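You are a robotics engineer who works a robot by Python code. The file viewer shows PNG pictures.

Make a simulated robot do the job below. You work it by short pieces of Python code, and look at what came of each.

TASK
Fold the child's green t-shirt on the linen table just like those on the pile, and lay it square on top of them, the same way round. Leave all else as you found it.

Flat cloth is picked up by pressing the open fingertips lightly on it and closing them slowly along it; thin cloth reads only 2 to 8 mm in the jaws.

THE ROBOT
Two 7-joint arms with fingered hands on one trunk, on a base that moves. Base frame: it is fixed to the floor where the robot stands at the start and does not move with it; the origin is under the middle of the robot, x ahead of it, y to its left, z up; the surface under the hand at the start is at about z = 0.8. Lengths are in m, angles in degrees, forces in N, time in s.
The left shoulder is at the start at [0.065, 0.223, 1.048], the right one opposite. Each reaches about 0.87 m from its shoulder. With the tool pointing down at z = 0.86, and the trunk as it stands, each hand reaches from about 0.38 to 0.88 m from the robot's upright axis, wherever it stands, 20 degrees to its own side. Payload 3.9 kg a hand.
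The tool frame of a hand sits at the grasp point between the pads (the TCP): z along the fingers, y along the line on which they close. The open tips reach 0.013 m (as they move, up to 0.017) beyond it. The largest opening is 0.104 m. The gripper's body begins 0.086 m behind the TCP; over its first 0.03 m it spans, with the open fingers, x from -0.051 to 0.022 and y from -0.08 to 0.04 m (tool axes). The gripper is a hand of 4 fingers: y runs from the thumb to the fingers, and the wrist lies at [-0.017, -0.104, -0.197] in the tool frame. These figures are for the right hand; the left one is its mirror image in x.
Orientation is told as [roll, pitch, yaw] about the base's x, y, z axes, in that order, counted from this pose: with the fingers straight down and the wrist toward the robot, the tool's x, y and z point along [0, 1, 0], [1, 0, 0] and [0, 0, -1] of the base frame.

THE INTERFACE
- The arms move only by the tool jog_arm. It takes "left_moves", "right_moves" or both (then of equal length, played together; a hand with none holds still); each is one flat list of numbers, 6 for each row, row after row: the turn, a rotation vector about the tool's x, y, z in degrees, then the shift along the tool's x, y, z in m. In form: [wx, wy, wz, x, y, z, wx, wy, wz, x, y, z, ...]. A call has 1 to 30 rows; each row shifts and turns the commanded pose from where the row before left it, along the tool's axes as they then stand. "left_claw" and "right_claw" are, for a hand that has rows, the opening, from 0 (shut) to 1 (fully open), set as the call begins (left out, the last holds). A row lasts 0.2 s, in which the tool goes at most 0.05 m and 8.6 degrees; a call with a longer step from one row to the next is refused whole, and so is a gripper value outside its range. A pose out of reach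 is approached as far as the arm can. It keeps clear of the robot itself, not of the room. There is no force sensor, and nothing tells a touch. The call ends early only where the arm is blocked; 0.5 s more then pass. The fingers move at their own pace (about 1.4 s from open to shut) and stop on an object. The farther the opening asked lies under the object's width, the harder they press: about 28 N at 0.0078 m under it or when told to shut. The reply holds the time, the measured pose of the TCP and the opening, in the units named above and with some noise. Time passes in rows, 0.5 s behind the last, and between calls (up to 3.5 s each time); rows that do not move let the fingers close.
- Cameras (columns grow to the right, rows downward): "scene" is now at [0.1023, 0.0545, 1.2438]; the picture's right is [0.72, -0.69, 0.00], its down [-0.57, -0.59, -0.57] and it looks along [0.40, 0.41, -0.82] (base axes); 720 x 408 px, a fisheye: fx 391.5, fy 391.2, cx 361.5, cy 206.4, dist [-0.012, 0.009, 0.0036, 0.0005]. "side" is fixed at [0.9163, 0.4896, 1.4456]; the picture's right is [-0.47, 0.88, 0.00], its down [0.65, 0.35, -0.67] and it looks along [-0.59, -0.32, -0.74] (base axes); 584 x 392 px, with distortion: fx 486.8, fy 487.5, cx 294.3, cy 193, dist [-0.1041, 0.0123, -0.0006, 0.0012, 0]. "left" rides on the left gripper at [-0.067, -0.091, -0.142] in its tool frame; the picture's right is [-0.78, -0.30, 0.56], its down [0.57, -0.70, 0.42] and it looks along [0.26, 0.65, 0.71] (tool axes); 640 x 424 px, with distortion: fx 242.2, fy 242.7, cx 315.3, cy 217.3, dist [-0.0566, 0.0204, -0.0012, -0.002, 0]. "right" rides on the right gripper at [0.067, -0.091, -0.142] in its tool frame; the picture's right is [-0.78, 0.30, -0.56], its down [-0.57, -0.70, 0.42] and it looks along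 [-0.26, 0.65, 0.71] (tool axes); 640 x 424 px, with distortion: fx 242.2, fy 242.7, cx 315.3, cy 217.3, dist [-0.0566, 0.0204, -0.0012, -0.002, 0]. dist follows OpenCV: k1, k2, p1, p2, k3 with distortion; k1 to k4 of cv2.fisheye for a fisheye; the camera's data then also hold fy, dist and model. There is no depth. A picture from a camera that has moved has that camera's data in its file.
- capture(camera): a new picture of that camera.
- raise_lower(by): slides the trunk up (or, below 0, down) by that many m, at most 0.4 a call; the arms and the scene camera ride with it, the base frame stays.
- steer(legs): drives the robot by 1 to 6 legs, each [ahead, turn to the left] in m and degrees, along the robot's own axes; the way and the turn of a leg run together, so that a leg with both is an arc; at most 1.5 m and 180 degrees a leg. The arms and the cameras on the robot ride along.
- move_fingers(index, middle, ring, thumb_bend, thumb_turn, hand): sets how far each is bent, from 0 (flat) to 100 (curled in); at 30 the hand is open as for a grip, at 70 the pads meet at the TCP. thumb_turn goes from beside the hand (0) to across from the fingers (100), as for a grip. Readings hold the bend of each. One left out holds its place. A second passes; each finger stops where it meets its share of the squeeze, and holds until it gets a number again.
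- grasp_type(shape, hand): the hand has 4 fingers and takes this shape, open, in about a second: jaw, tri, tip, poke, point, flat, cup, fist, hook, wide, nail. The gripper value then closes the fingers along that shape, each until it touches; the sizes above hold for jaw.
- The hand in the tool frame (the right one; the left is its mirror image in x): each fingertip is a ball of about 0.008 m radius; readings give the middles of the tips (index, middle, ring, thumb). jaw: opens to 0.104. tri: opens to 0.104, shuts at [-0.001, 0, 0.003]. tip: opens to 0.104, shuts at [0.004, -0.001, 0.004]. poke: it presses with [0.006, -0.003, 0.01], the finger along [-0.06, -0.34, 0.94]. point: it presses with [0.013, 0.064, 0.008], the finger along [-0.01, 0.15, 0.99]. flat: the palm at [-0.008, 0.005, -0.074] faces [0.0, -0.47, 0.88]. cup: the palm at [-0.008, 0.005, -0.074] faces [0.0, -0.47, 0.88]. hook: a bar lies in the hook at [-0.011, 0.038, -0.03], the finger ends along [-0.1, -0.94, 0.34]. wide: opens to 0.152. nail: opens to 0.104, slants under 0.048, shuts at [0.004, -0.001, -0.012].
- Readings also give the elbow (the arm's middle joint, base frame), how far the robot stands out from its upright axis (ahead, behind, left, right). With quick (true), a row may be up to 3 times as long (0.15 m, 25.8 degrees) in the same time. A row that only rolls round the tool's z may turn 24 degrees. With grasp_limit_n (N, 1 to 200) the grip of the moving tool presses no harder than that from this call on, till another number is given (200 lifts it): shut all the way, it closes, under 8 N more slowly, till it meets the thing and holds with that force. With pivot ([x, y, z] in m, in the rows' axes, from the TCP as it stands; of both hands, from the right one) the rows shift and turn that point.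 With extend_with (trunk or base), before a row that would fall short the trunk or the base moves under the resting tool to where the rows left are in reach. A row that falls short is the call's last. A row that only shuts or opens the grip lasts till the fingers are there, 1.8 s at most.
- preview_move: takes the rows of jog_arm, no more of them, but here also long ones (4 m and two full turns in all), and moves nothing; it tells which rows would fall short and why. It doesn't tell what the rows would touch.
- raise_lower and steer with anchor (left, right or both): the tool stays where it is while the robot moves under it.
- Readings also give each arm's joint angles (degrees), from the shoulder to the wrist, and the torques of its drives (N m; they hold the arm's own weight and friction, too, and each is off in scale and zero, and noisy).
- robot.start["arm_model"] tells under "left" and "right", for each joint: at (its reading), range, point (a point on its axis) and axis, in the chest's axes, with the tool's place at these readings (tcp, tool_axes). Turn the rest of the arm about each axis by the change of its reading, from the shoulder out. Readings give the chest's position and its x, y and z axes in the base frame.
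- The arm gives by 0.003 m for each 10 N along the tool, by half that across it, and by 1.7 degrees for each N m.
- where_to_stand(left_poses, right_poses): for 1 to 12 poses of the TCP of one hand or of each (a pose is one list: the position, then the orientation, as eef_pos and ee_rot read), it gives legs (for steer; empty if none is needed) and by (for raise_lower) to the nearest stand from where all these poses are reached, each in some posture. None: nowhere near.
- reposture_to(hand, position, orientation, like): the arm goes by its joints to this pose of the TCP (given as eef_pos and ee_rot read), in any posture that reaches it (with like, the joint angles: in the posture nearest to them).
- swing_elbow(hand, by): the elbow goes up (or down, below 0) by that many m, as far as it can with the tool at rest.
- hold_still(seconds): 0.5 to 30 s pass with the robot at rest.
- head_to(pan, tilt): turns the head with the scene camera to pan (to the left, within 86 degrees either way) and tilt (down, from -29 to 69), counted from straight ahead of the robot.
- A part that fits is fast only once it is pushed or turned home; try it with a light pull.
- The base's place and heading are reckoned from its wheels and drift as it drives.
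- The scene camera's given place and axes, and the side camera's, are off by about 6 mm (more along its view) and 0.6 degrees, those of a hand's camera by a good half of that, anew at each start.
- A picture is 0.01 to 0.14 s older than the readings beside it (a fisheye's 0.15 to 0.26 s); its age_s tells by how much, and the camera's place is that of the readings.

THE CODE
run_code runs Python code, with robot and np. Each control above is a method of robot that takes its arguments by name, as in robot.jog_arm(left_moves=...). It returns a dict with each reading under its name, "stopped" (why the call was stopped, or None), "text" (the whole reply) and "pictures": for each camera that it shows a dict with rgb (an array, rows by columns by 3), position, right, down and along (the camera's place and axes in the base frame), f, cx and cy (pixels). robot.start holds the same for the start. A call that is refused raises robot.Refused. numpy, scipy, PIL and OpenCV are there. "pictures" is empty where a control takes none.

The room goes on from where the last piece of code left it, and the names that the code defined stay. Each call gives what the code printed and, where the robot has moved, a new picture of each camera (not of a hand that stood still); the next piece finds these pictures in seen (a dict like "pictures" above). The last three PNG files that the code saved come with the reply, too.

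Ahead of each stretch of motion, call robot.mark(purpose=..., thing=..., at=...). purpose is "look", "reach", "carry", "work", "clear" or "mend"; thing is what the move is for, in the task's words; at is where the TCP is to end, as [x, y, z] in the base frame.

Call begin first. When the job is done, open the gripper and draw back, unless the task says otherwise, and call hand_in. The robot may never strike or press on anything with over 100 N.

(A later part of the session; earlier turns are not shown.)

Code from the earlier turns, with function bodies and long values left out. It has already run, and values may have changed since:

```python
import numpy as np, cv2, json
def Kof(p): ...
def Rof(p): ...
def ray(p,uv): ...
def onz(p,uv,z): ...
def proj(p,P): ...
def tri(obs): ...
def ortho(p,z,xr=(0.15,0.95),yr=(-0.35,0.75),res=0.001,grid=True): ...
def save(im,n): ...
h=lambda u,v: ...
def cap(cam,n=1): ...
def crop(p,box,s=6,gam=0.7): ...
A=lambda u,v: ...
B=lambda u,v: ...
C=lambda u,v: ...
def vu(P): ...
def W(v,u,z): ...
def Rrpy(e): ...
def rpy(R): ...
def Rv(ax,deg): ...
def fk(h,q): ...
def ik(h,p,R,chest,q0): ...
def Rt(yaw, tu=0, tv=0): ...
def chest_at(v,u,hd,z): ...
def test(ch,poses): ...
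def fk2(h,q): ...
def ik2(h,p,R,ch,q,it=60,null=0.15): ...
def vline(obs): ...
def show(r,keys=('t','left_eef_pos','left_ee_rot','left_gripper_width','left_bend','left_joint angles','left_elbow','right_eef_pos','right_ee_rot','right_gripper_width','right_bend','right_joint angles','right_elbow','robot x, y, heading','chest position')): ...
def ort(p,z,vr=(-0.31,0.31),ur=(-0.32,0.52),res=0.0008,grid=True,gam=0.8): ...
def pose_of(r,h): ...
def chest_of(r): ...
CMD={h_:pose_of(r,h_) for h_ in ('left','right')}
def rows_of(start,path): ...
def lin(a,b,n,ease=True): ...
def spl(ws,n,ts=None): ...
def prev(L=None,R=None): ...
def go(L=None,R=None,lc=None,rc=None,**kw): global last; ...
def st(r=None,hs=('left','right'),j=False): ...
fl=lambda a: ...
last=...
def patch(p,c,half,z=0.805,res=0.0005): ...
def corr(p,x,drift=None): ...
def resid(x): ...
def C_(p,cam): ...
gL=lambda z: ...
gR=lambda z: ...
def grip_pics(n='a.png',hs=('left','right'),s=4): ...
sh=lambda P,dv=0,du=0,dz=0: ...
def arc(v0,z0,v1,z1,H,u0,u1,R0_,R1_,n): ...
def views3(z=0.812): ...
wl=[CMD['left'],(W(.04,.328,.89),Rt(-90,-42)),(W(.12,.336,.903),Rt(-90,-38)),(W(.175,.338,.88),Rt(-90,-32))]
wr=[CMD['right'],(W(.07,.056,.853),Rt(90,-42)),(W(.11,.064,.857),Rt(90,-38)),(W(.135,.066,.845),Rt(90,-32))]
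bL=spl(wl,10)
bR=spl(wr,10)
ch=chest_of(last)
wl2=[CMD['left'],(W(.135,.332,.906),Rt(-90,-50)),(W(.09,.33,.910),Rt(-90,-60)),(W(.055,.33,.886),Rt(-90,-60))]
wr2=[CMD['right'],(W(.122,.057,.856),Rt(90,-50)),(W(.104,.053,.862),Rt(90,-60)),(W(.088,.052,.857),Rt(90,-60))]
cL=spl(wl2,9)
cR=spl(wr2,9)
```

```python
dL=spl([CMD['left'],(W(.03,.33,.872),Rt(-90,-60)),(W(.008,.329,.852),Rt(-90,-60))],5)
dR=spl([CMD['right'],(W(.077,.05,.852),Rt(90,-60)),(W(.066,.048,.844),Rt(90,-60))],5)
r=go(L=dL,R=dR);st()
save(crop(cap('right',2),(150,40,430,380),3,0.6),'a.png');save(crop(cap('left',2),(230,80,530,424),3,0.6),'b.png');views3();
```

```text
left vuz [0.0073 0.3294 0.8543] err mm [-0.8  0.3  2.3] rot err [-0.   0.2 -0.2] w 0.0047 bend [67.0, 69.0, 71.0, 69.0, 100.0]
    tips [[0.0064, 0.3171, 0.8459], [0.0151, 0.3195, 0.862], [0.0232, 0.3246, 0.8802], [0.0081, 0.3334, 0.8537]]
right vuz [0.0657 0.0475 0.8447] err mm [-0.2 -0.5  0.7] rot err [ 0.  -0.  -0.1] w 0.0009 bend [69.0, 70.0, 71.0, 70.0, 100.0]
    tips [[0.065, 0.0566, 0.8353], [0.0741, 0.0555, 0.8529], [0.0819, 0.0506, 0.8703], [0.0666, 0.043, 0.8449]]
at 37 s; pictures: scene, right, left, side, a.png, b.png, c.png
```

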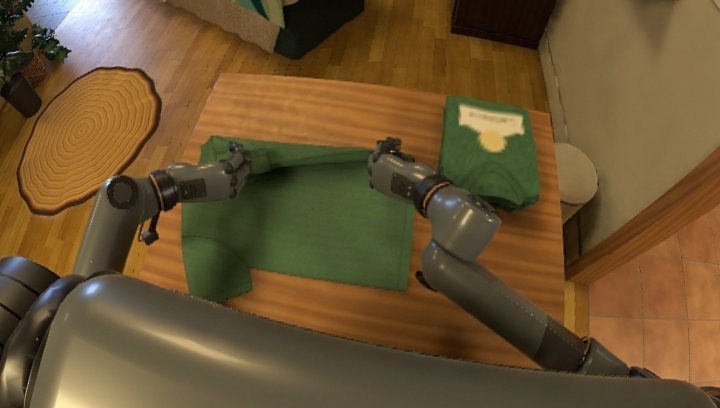

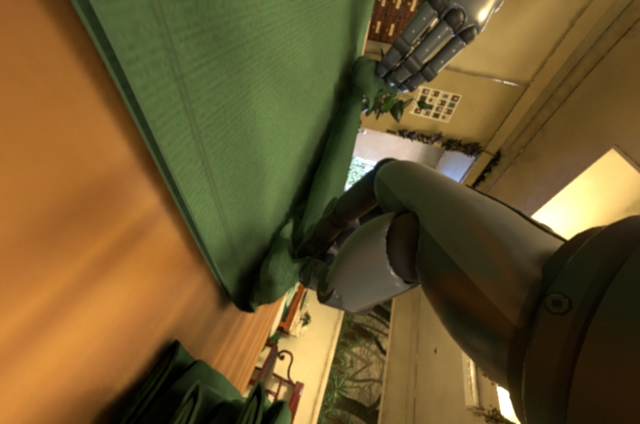

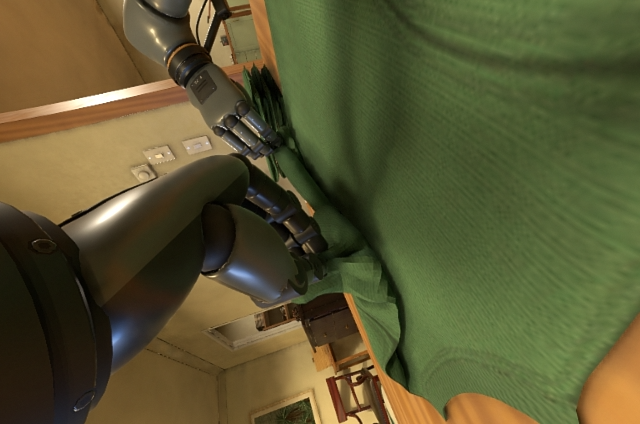

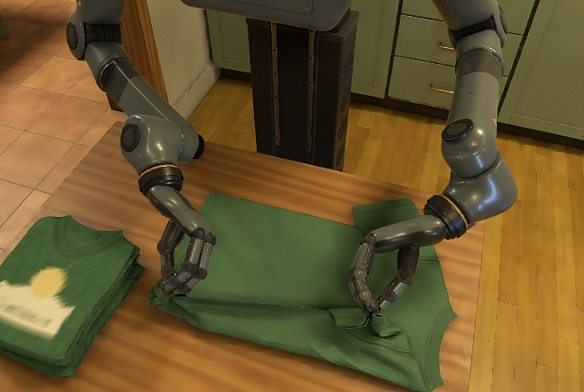

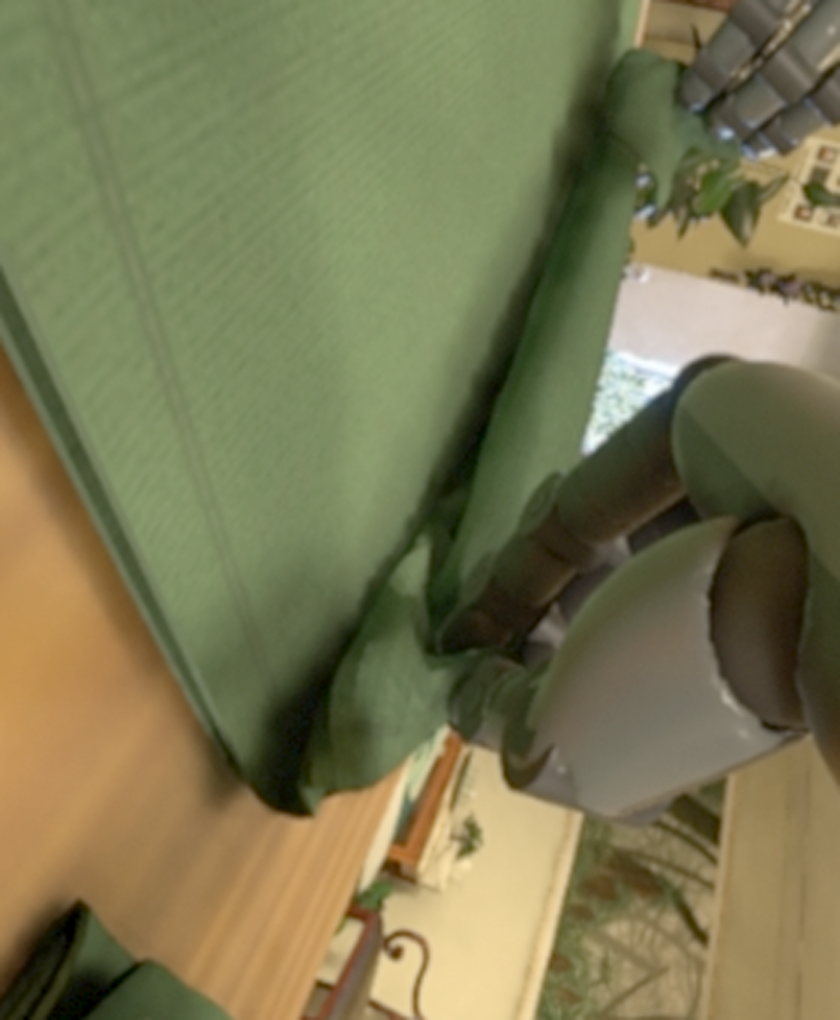

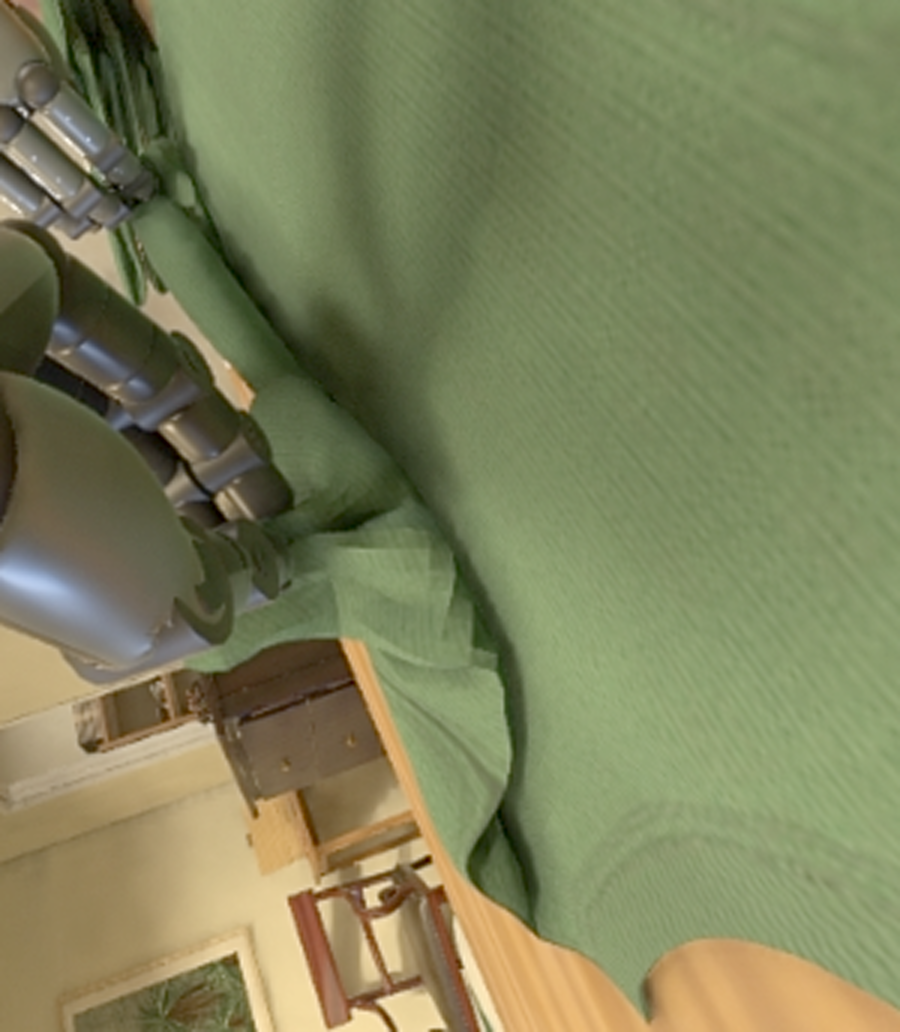

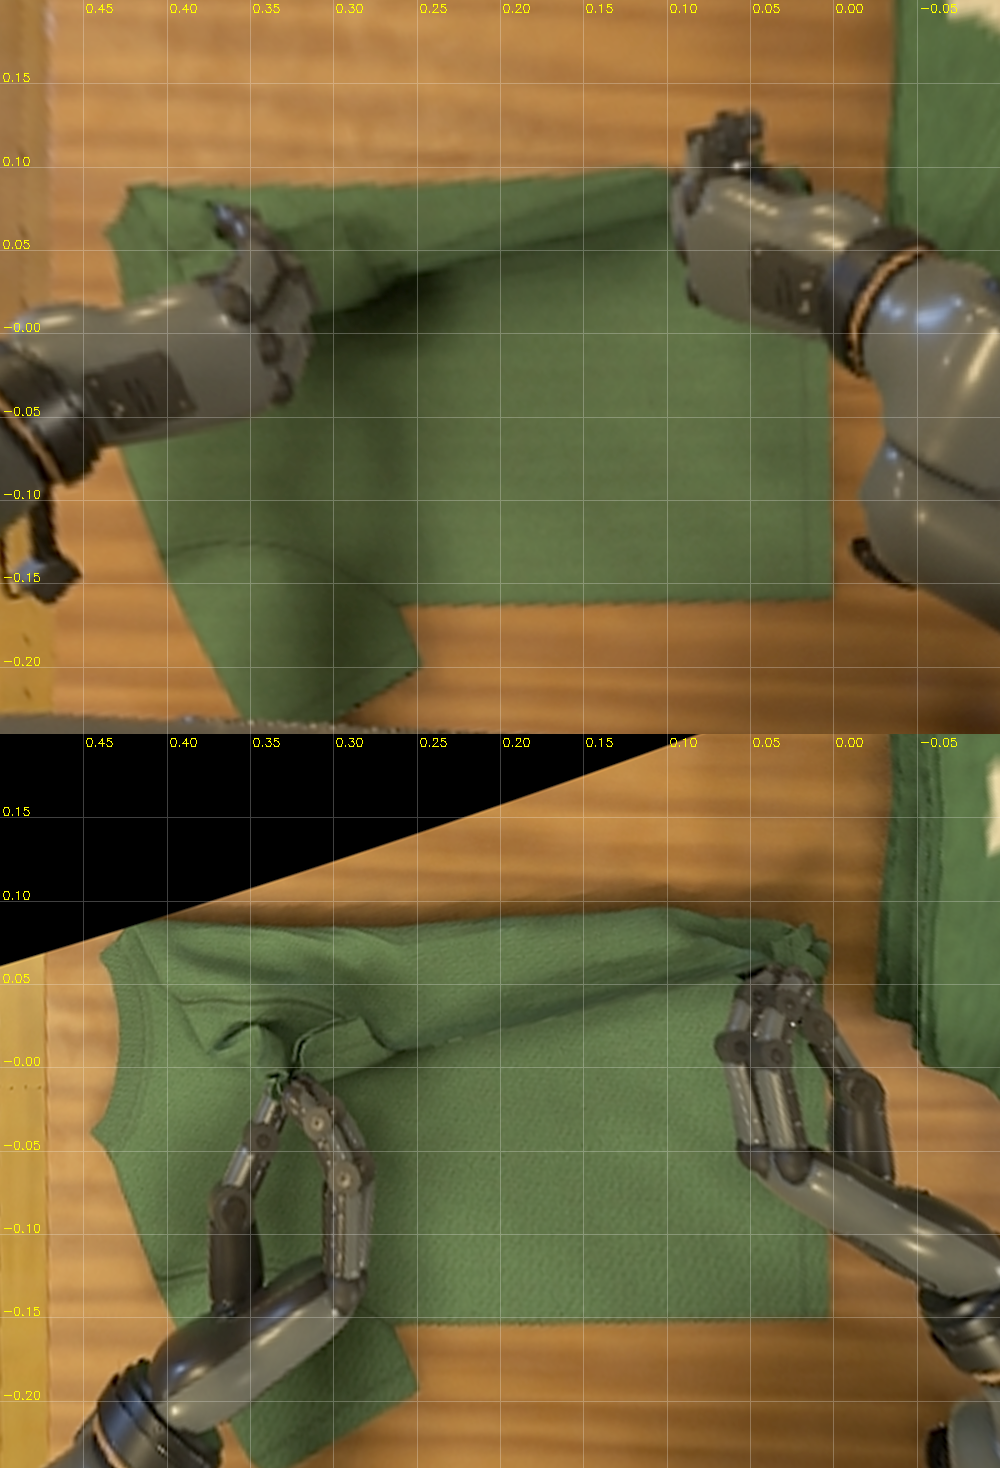

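```python
robot.mark(purpose='clear',thing="far sleeve of the green t-shirt",at=fl(W(-.04,.33,.885)))
r=go(L=[CMD['left']]*3+lin(CMD['left'],(W(-.04,.33,.885),Rt(-90,-48)),4),lc=0.44);st()
save(crop(cap('right',2),(150,0,430,380),3,0.6),'a.png');save(crop(cap('left',2),(200,60,530,424),3,0.6),'b.png');views3();
```

```text
left vuz [-0.0417  0.3304  0.8864] err mm [-1.7  0.2  1.4] rot err [ 0.3 -0.   0. ] w 0.0465 bend [52.0, 52.0, 52.0, 50.0, 100.0]
    tips [[-0.0456, 0.2993, 0.8765], [-0.0316, 0.2995, 0.8923], [-0.0195, 0.2993, 0.9102], [-0.0395, 0.3623, 0.8853]]
right vuz [0.0658 0.0472 0.8447] err mm [-0.1 -0.8  0.7] rot err [ 0.1 -0.  -0.2] w 0.0008 bend [70.0, 70.0, 71.0, 70.0, 100.0]
    tips [[0.065, 0.0563, 0.8353], [0.0741, 0.0552, 0.8529], [0.082, 0.0504, 0.8703], [0.0667, 0.0427, 0.8449]]
at 39 s; pictures: scene, left, side, a.png, b.png, c.png
```

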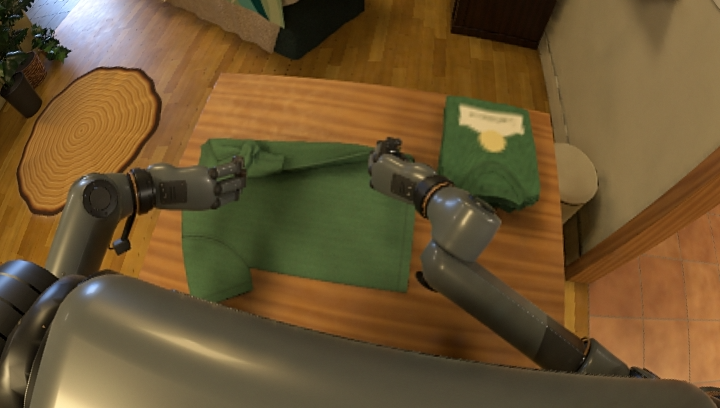

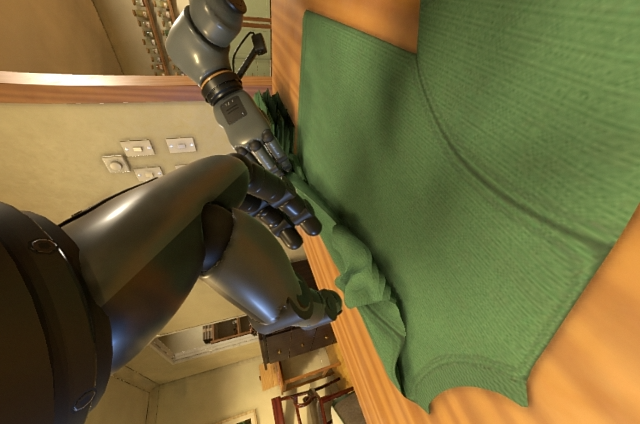

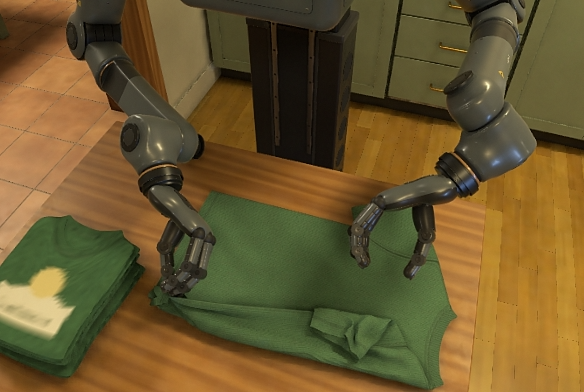

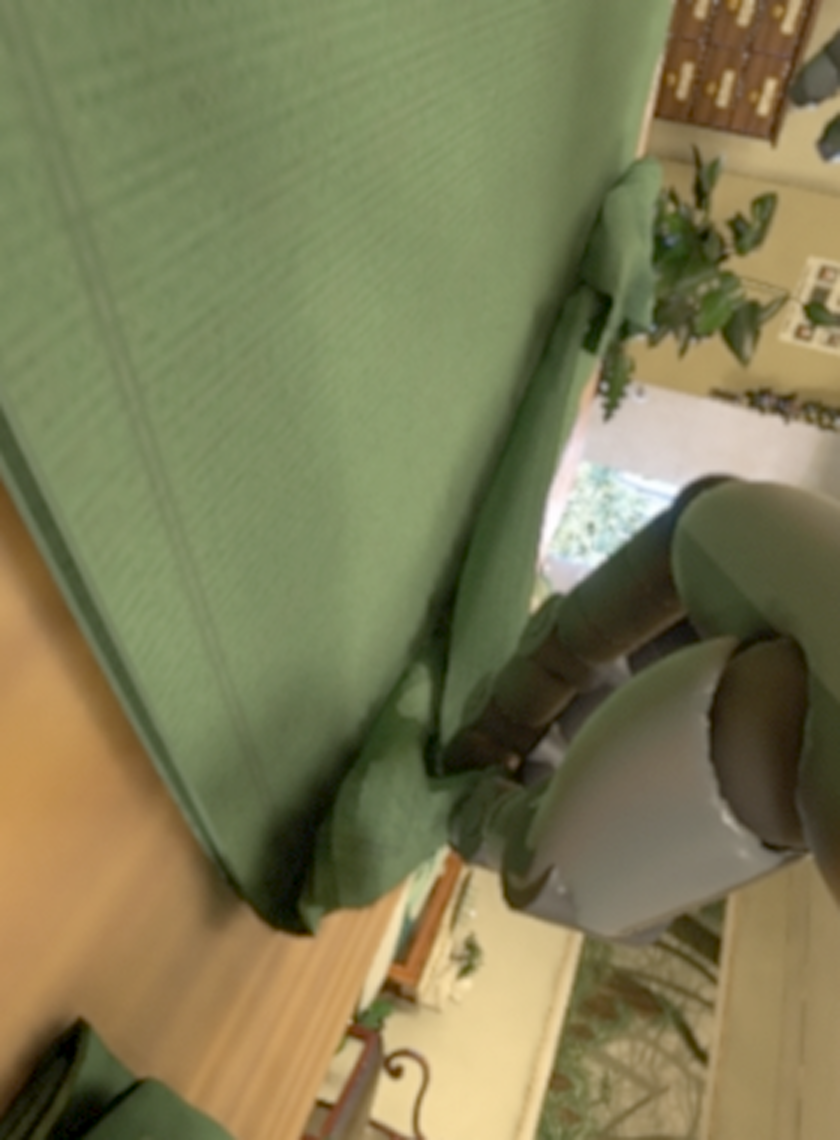

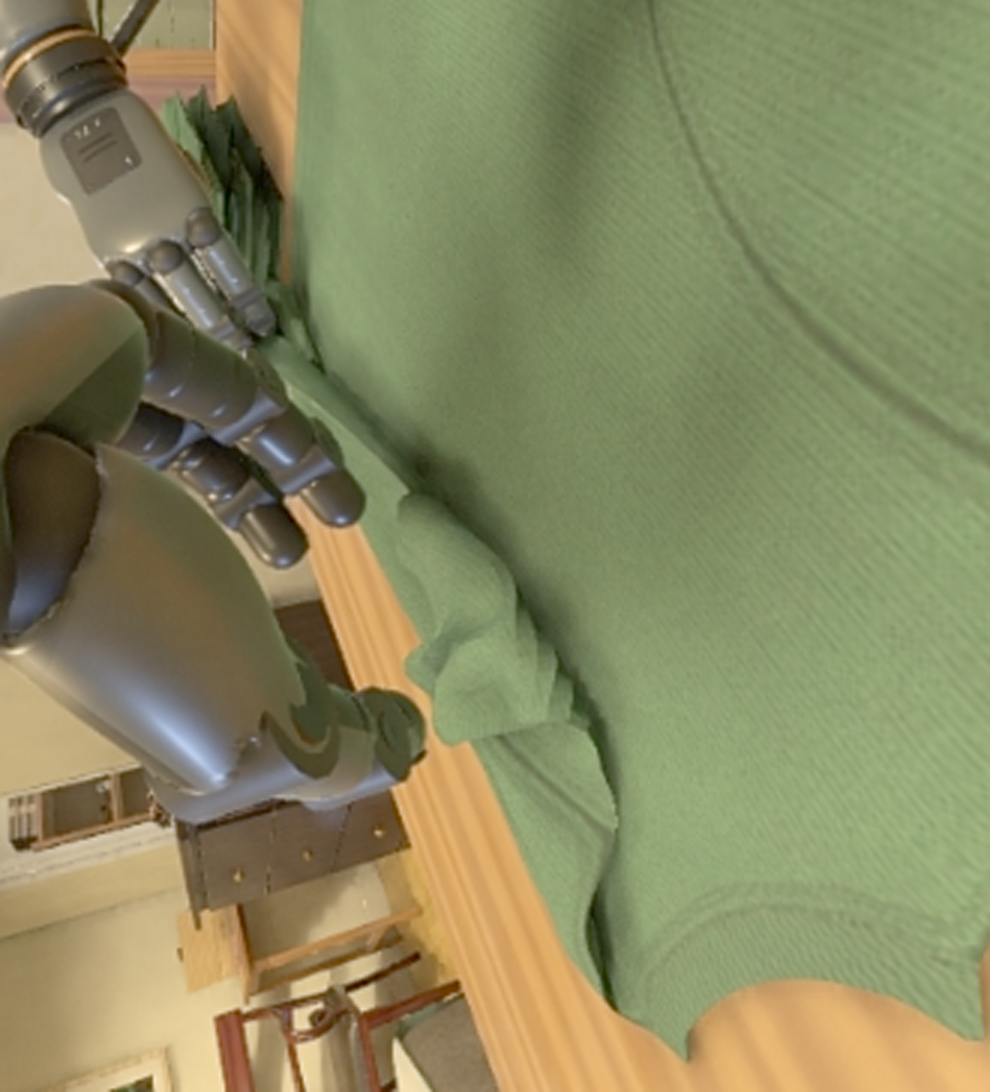

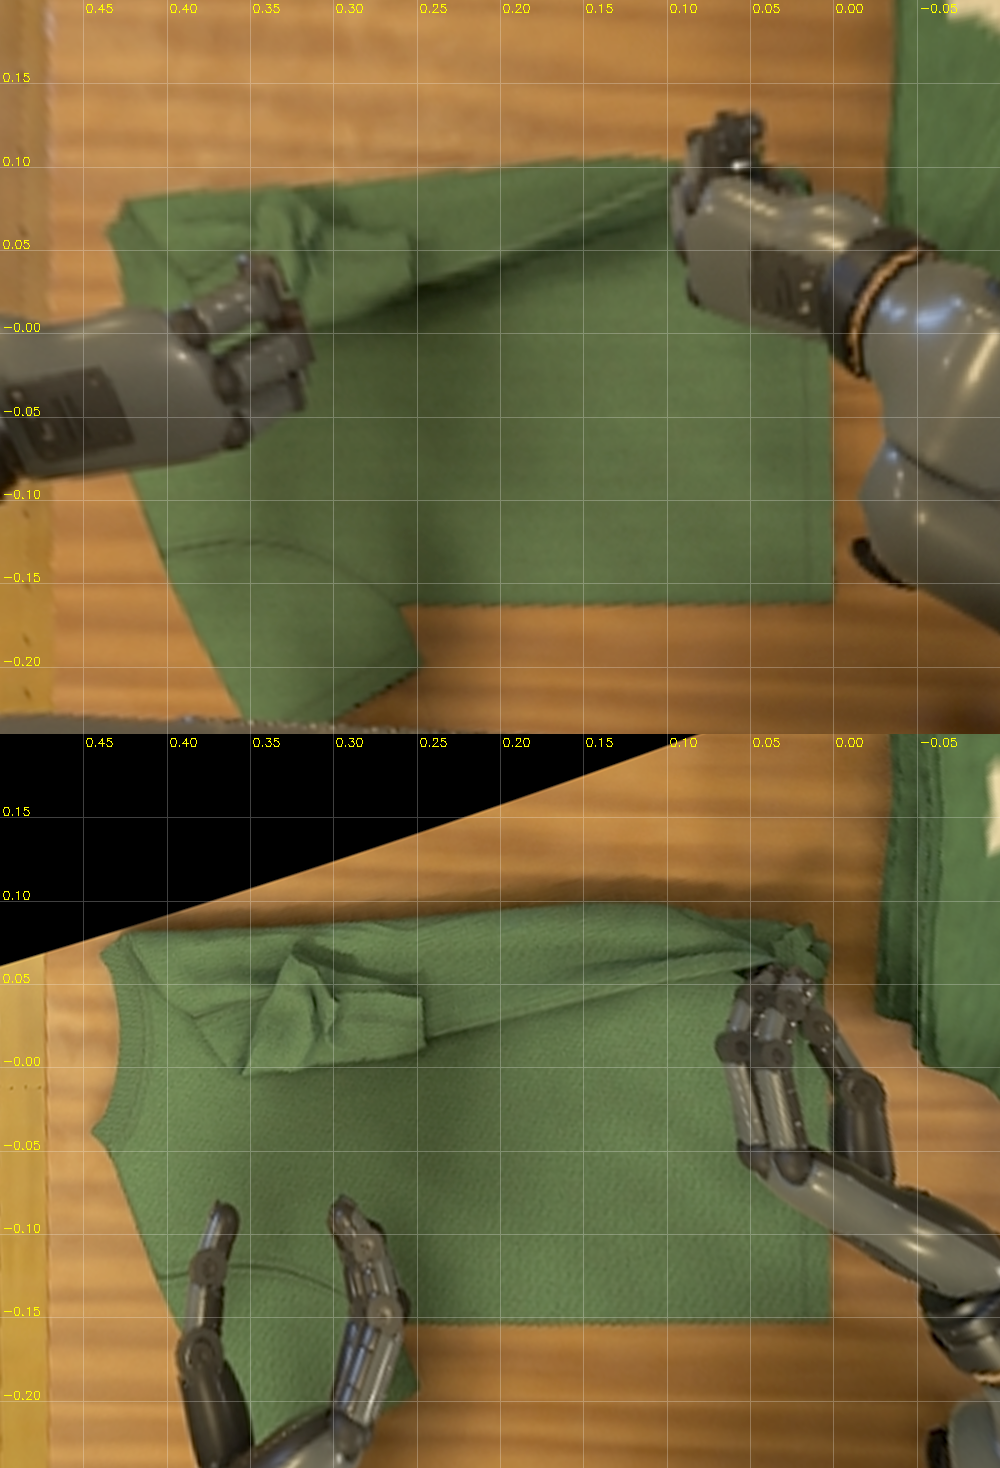

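```python
robot.mark(purpose='work',thing="fold the far side of the green t-shirt in",at=fl(W(.056,.036,.844)))
r=go(R=lin(CMD['right'],(W(.056,.036,.844),Rt(90,-64)),3))
p_=cap('side',2);q_=cap('right',2)
robot.mark(purpose='clear',thing="far hem corner of the green t-shirt",at=fl(W(.03,.04,.885)))
r=go(R=[CMD['right']]*3+lin(CMD['right'],(W(.03,.04,.885),Rt(90,-45)),4),rc=0.44);st()
save(np.hstack([crop(q_,(150,60,400,380),3,0.6),crop(cap('right',2),(150,60,400,380),3,0.6)]),'a.png');save(crop(cap('side',2),(130,250,460,392),4,0.6),'b.png');views3();
```

```text
left vuz [-0.0419  0.3303  0.8861] err mm [-1.9 -0.   1.1] rot err [0.3 0.1 0. ] w 0.0465 bend [52.0, 52.0, 52.0, 50.0, 100.0]
    tips [[-0.0458, 0.2991, 0.8761], [-0.0318, 0.2993, 0.8921], [-0.0198, 0.2992, 0.9099], [-0.0398, 0.3621, 0.885]]
right vuz [0.0282 0.0417 0.885 ] err mm [-2.1  1.3  0. ] rot err [-0.1  0.   0.1] w 0.0465 bend [53.0, 52.0, 52.0, 51.0, 100.0]
    tips [[0.0237, 0.0716, 0.8745], [0.0383, 0.0718, 0.8896], [0.0512, 0.0724, 0.908], [0.0306, 0.0096, 0.8825]]
at 43 s; pictures: scene, right, side, a.png, b.png, c.png
```

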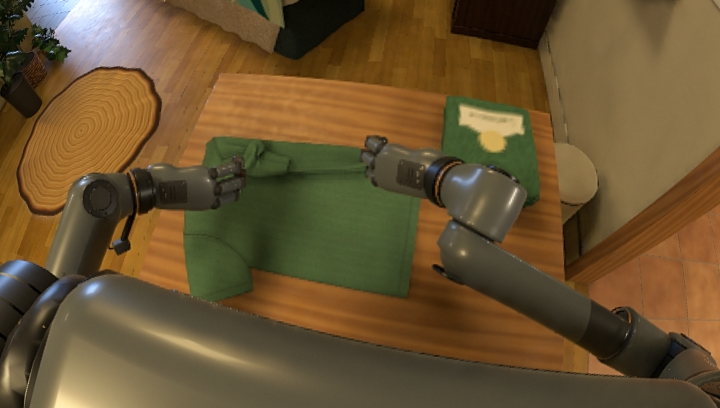

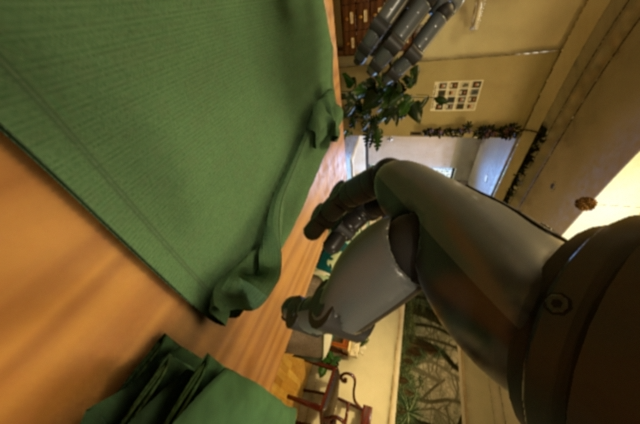

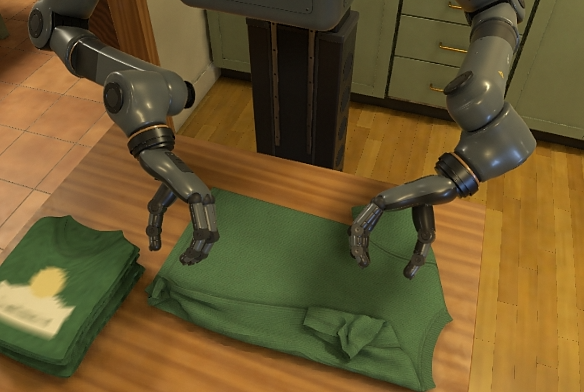

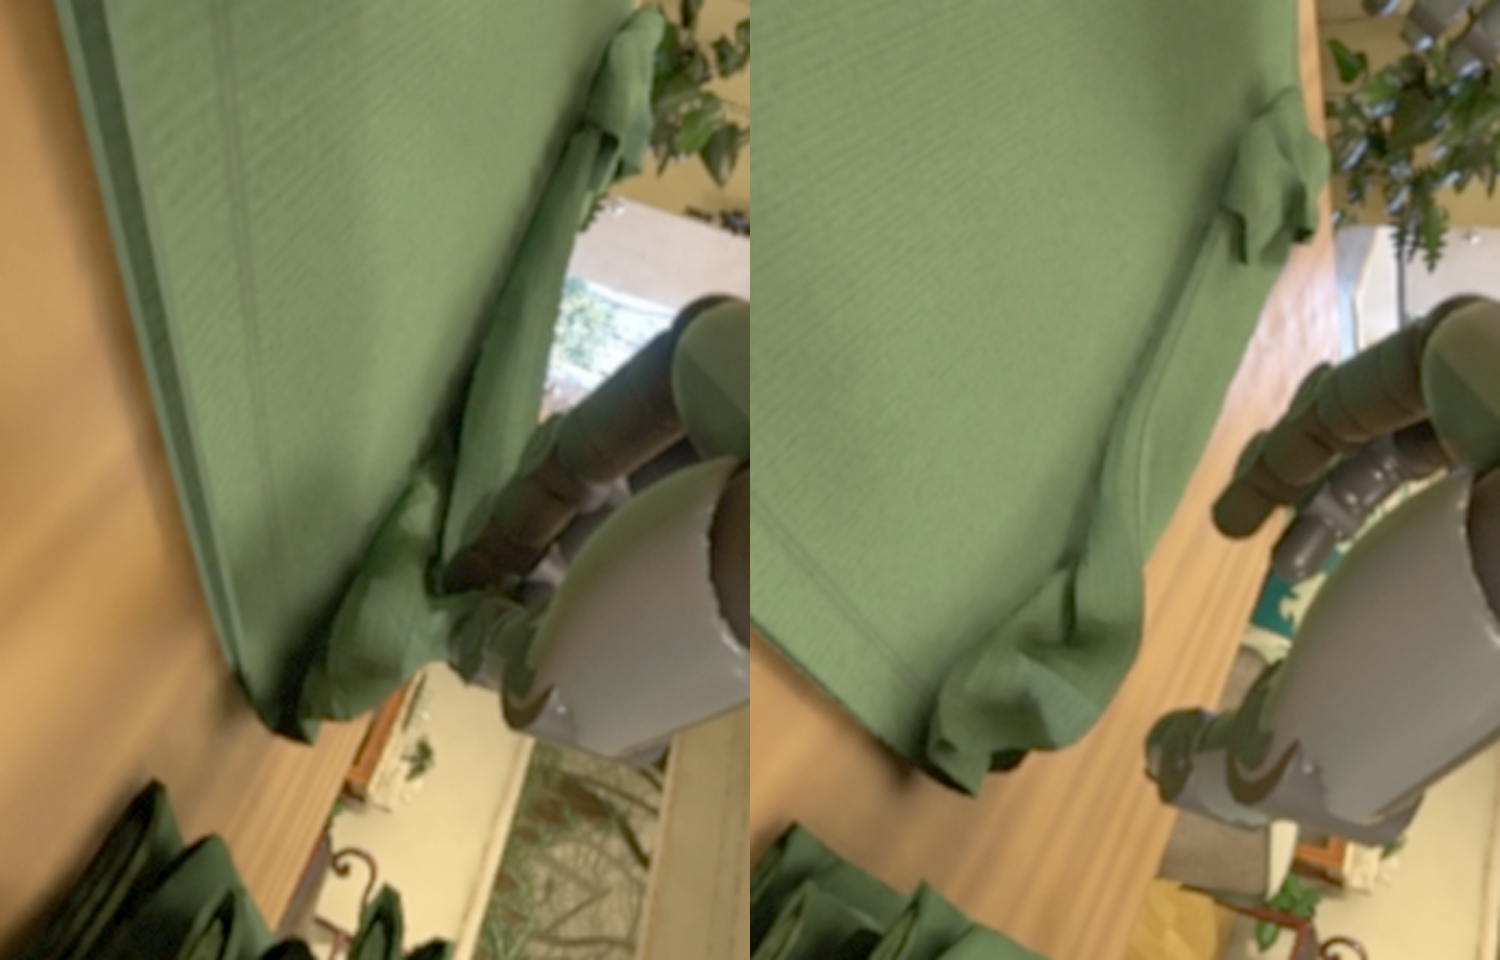

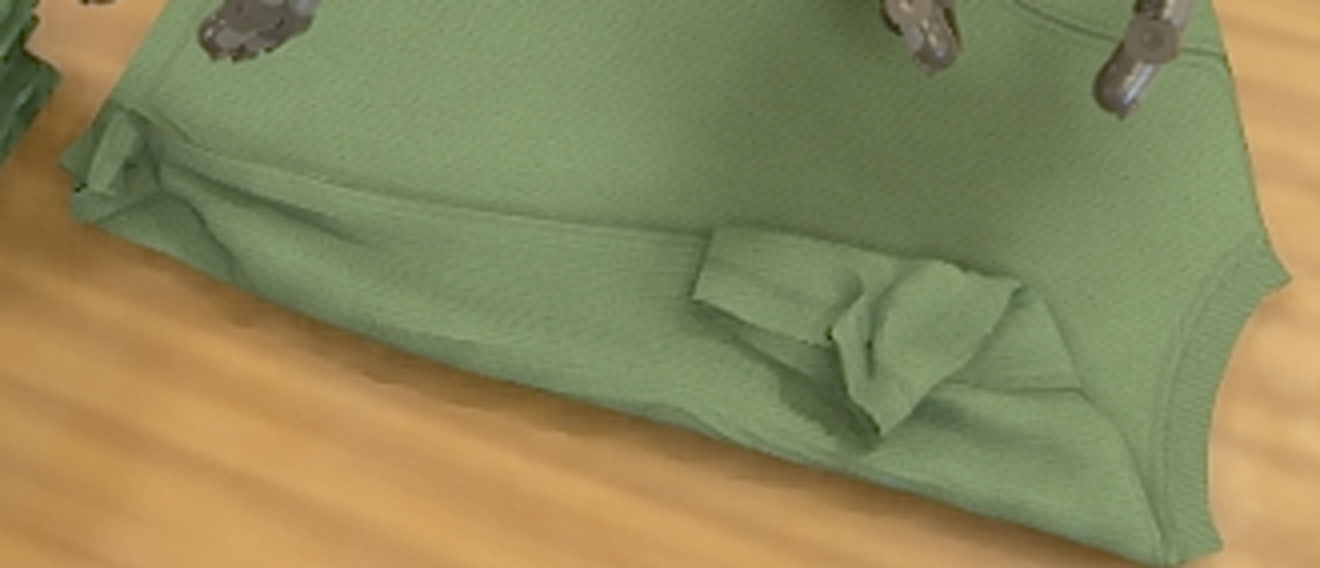

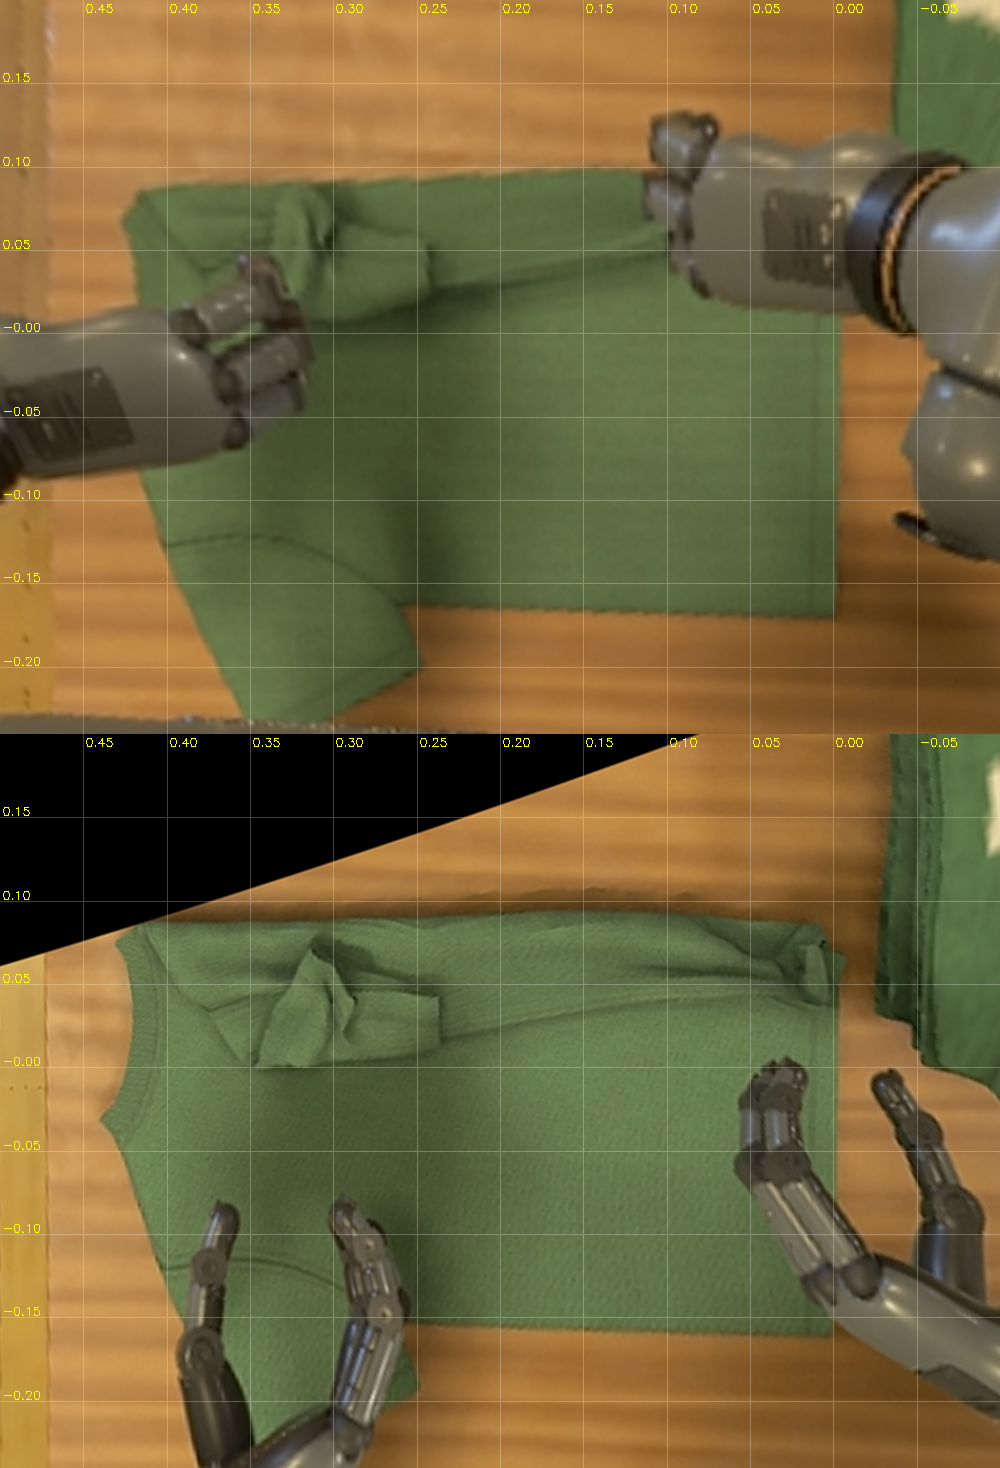

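```python
robot.mark(purpose='work',thing="smooth the far sleeve and hem corner of the green t-shirt flat",at=fl(W(-.085,.296,.829)))
eL=spl([CMD['left'],(W(.05,.305,.885),Rt(-90,-25)),(W(.108,.297,.865),Rt(-90,-10,1)),(W(.11,.296,.838),Rt(-90,-10,1))],9)
eR=spl([CMD['right'],(W(.09,.04,.885),Rt(90,-28)),(W(.13,.04,.865),Rt(90,-10,-1)),(W(.128,.04,.839),Rt(90,-10,-1))],9)
r=go(L=eL,R=eR,lc=0.25,rc=0.22);st()
save(crop(cap('right',2),(170,100,400,380),4,0.6),'a.png');save(crop(cap('left',2),(250,100,480,400),4,0.6),'b.png');save(crop(cap('side',2),(130,250,460,392),4,0.6),'c.png')
```

```text
left vuz [0.1087 0.2966 0.8395] err mm [-1.4  0.4  1.5] rot err [ 0.   0.1 -0.2] w 0.0238 bend [60.0, 60.0, 60.0, 61.0, 100.0]
    tips [[0.1004, 0.2753, 0.8345], [0.1202, 0.2758, 0.8381], [0.1395, 0.2753, 0.8456], [0.1095, 0.3187, 0.8367]]
right vuz [0.1271 0.0405 0.8369] err mm [-0.9  0.3 -2.1] rot err [ 0.  -0.1 -0.2] w 0.0229 bend [61.0, 61.0, 61.0, 61.0, 100.0]
    tips [[0.1197, 0.0597, 0.8316], [0.1384, 0.0598, 0.8347], [0.1572, 0.0608, 0.8427], [0.1281, 0.0205, 0.8329]]
at 45 s; pictures: scene, right, left, side, a.png, b.png, c.png
```

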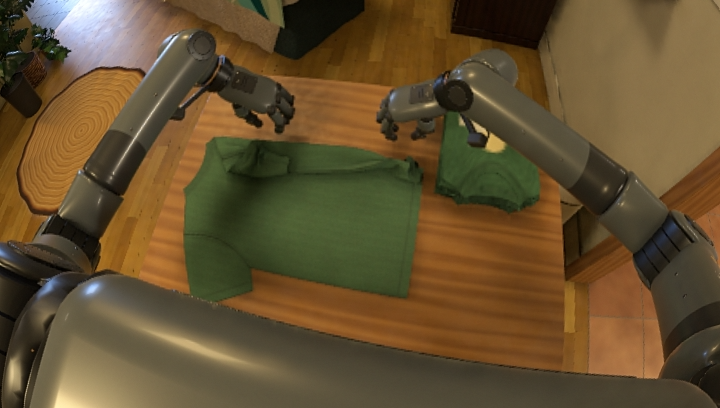

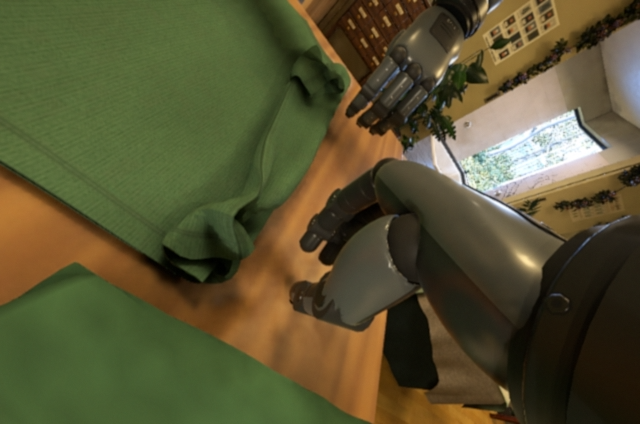

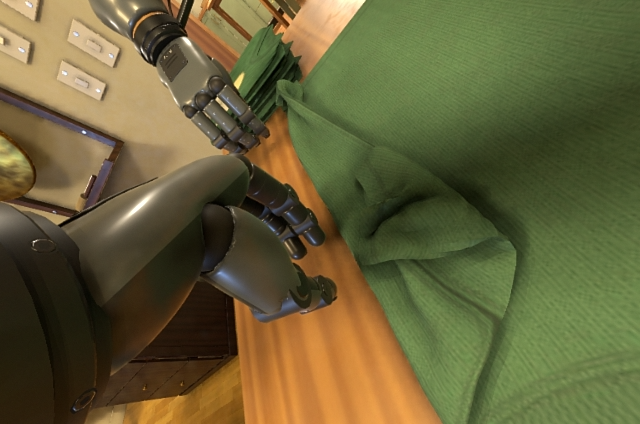

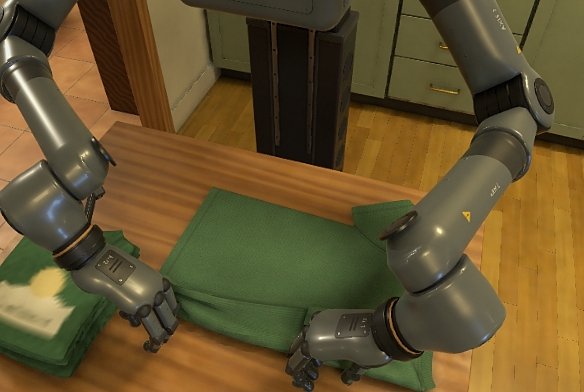

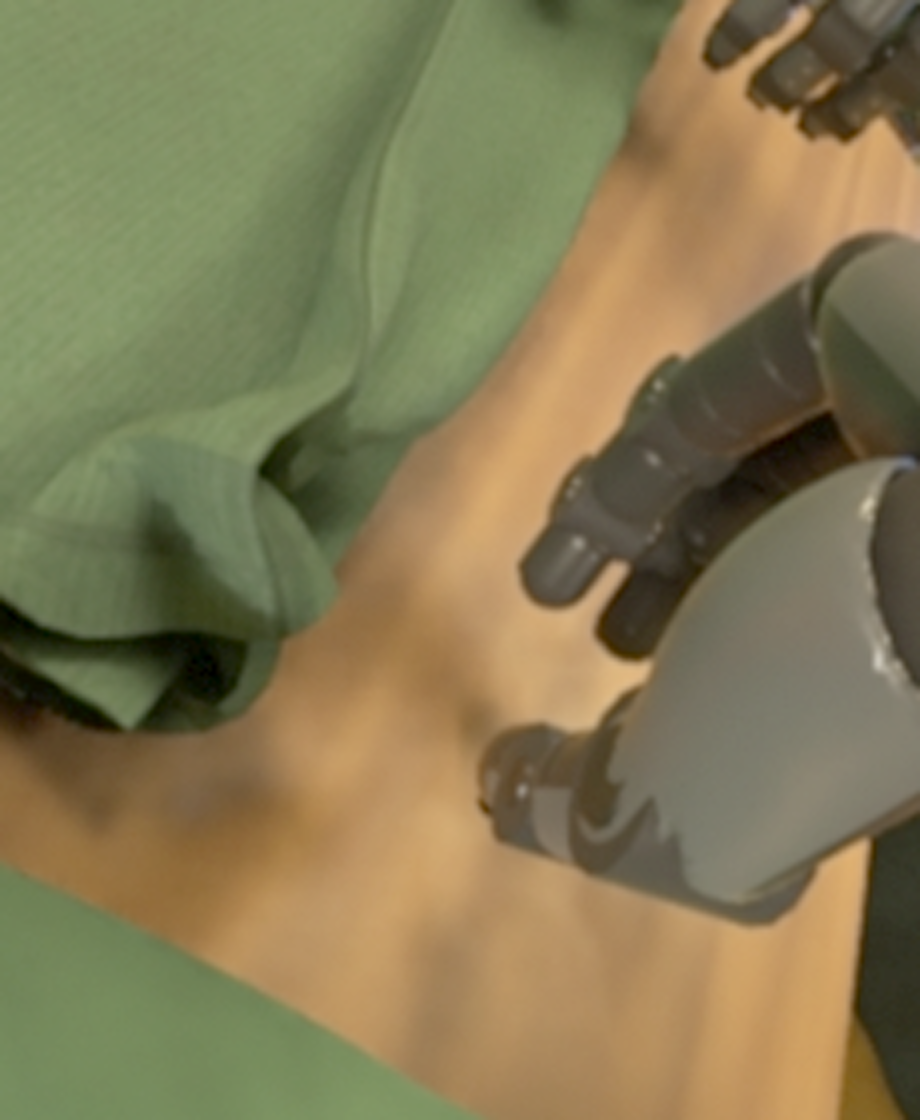

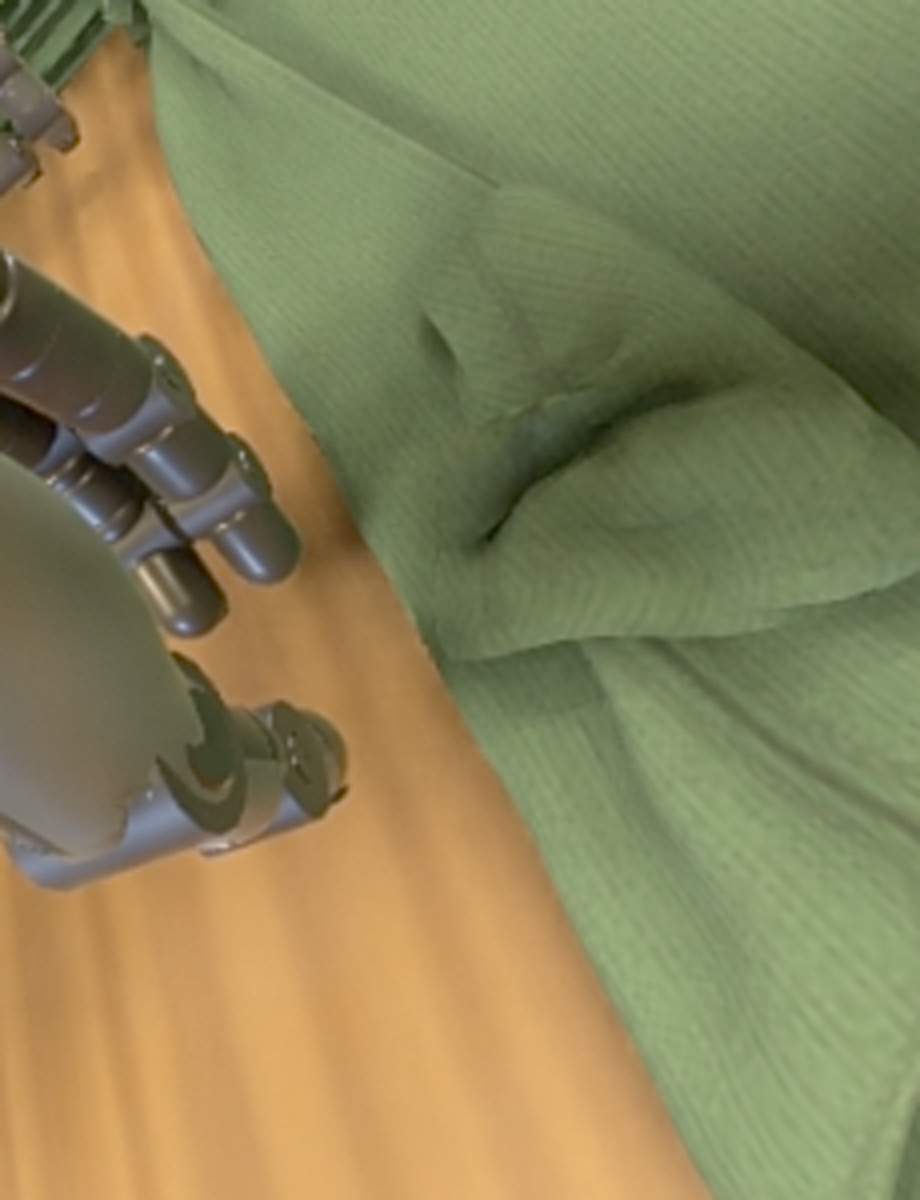

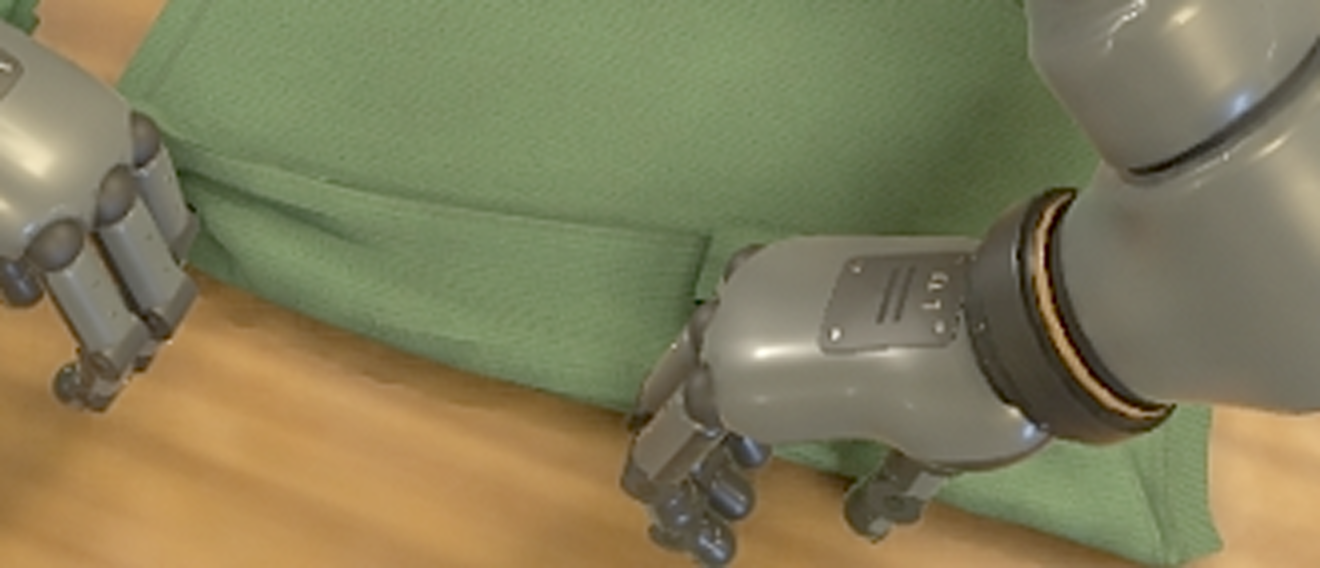

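```python
RL_=Rt(-90,-10,1);RR_=Rt(90,-10,-1)
fL=spl([CMD['left'],(W(.075,.298,.833),RL_),(W(.04,.299,.831),RL_),(W(.005,.30,.831),RL_)],8)
fR=spl([CMD['right'],(W(.095,.039,.840),RR_),(W(.065,.037,.838),RR_),(W(.04,.035,.835),RR_)],8)
r=go(L=fL,R=fR);st()
def hc(n='a.png'): save(np.hstack([crop(cap('left',2),(240,100,480,400),3,0.6),crop(cap('right',2),(160,100,400,400),3,0.6)]),n)
def sdv(n='b.png',box=(130,210,470,392)): save(crop(cap('side',2),box,4,0.6),n)
hc();sdv()
```

```text
left vuz [0.0059 0.3006 0.8325] err mm [0.8 0.7 1.5] rot err [ 0.   0.1 -0.2] w 0.0238 bend [60.0, 60.0, 60.0, 61.0, 100.0]
    tips [[-0.0024, 0.2793, 0.8275], [0.0173, 0.2798, 0.8311], [0.0367, 0.2793, 0.8386], [0.0067, 0.3226, 0.8297]]
right vuz [0.0396 0.0355 0.8357] err mm [-0.4  0.4  0.7] rot err [ 0.  -0.2 -0.2] w 0.0229 bend [61.0, 61.0, 61.0, 61.0, 100.0]
    tips [[0.0323, 0.0547, 0.8304], [0.0509, 0.0548, 0.8335], [0.0697, 0.0558, 0.8416], [0.0406, 0.0156, 0.8317]]
at 48 s; pictures: scene, right, left, side, a.png, b.png
```

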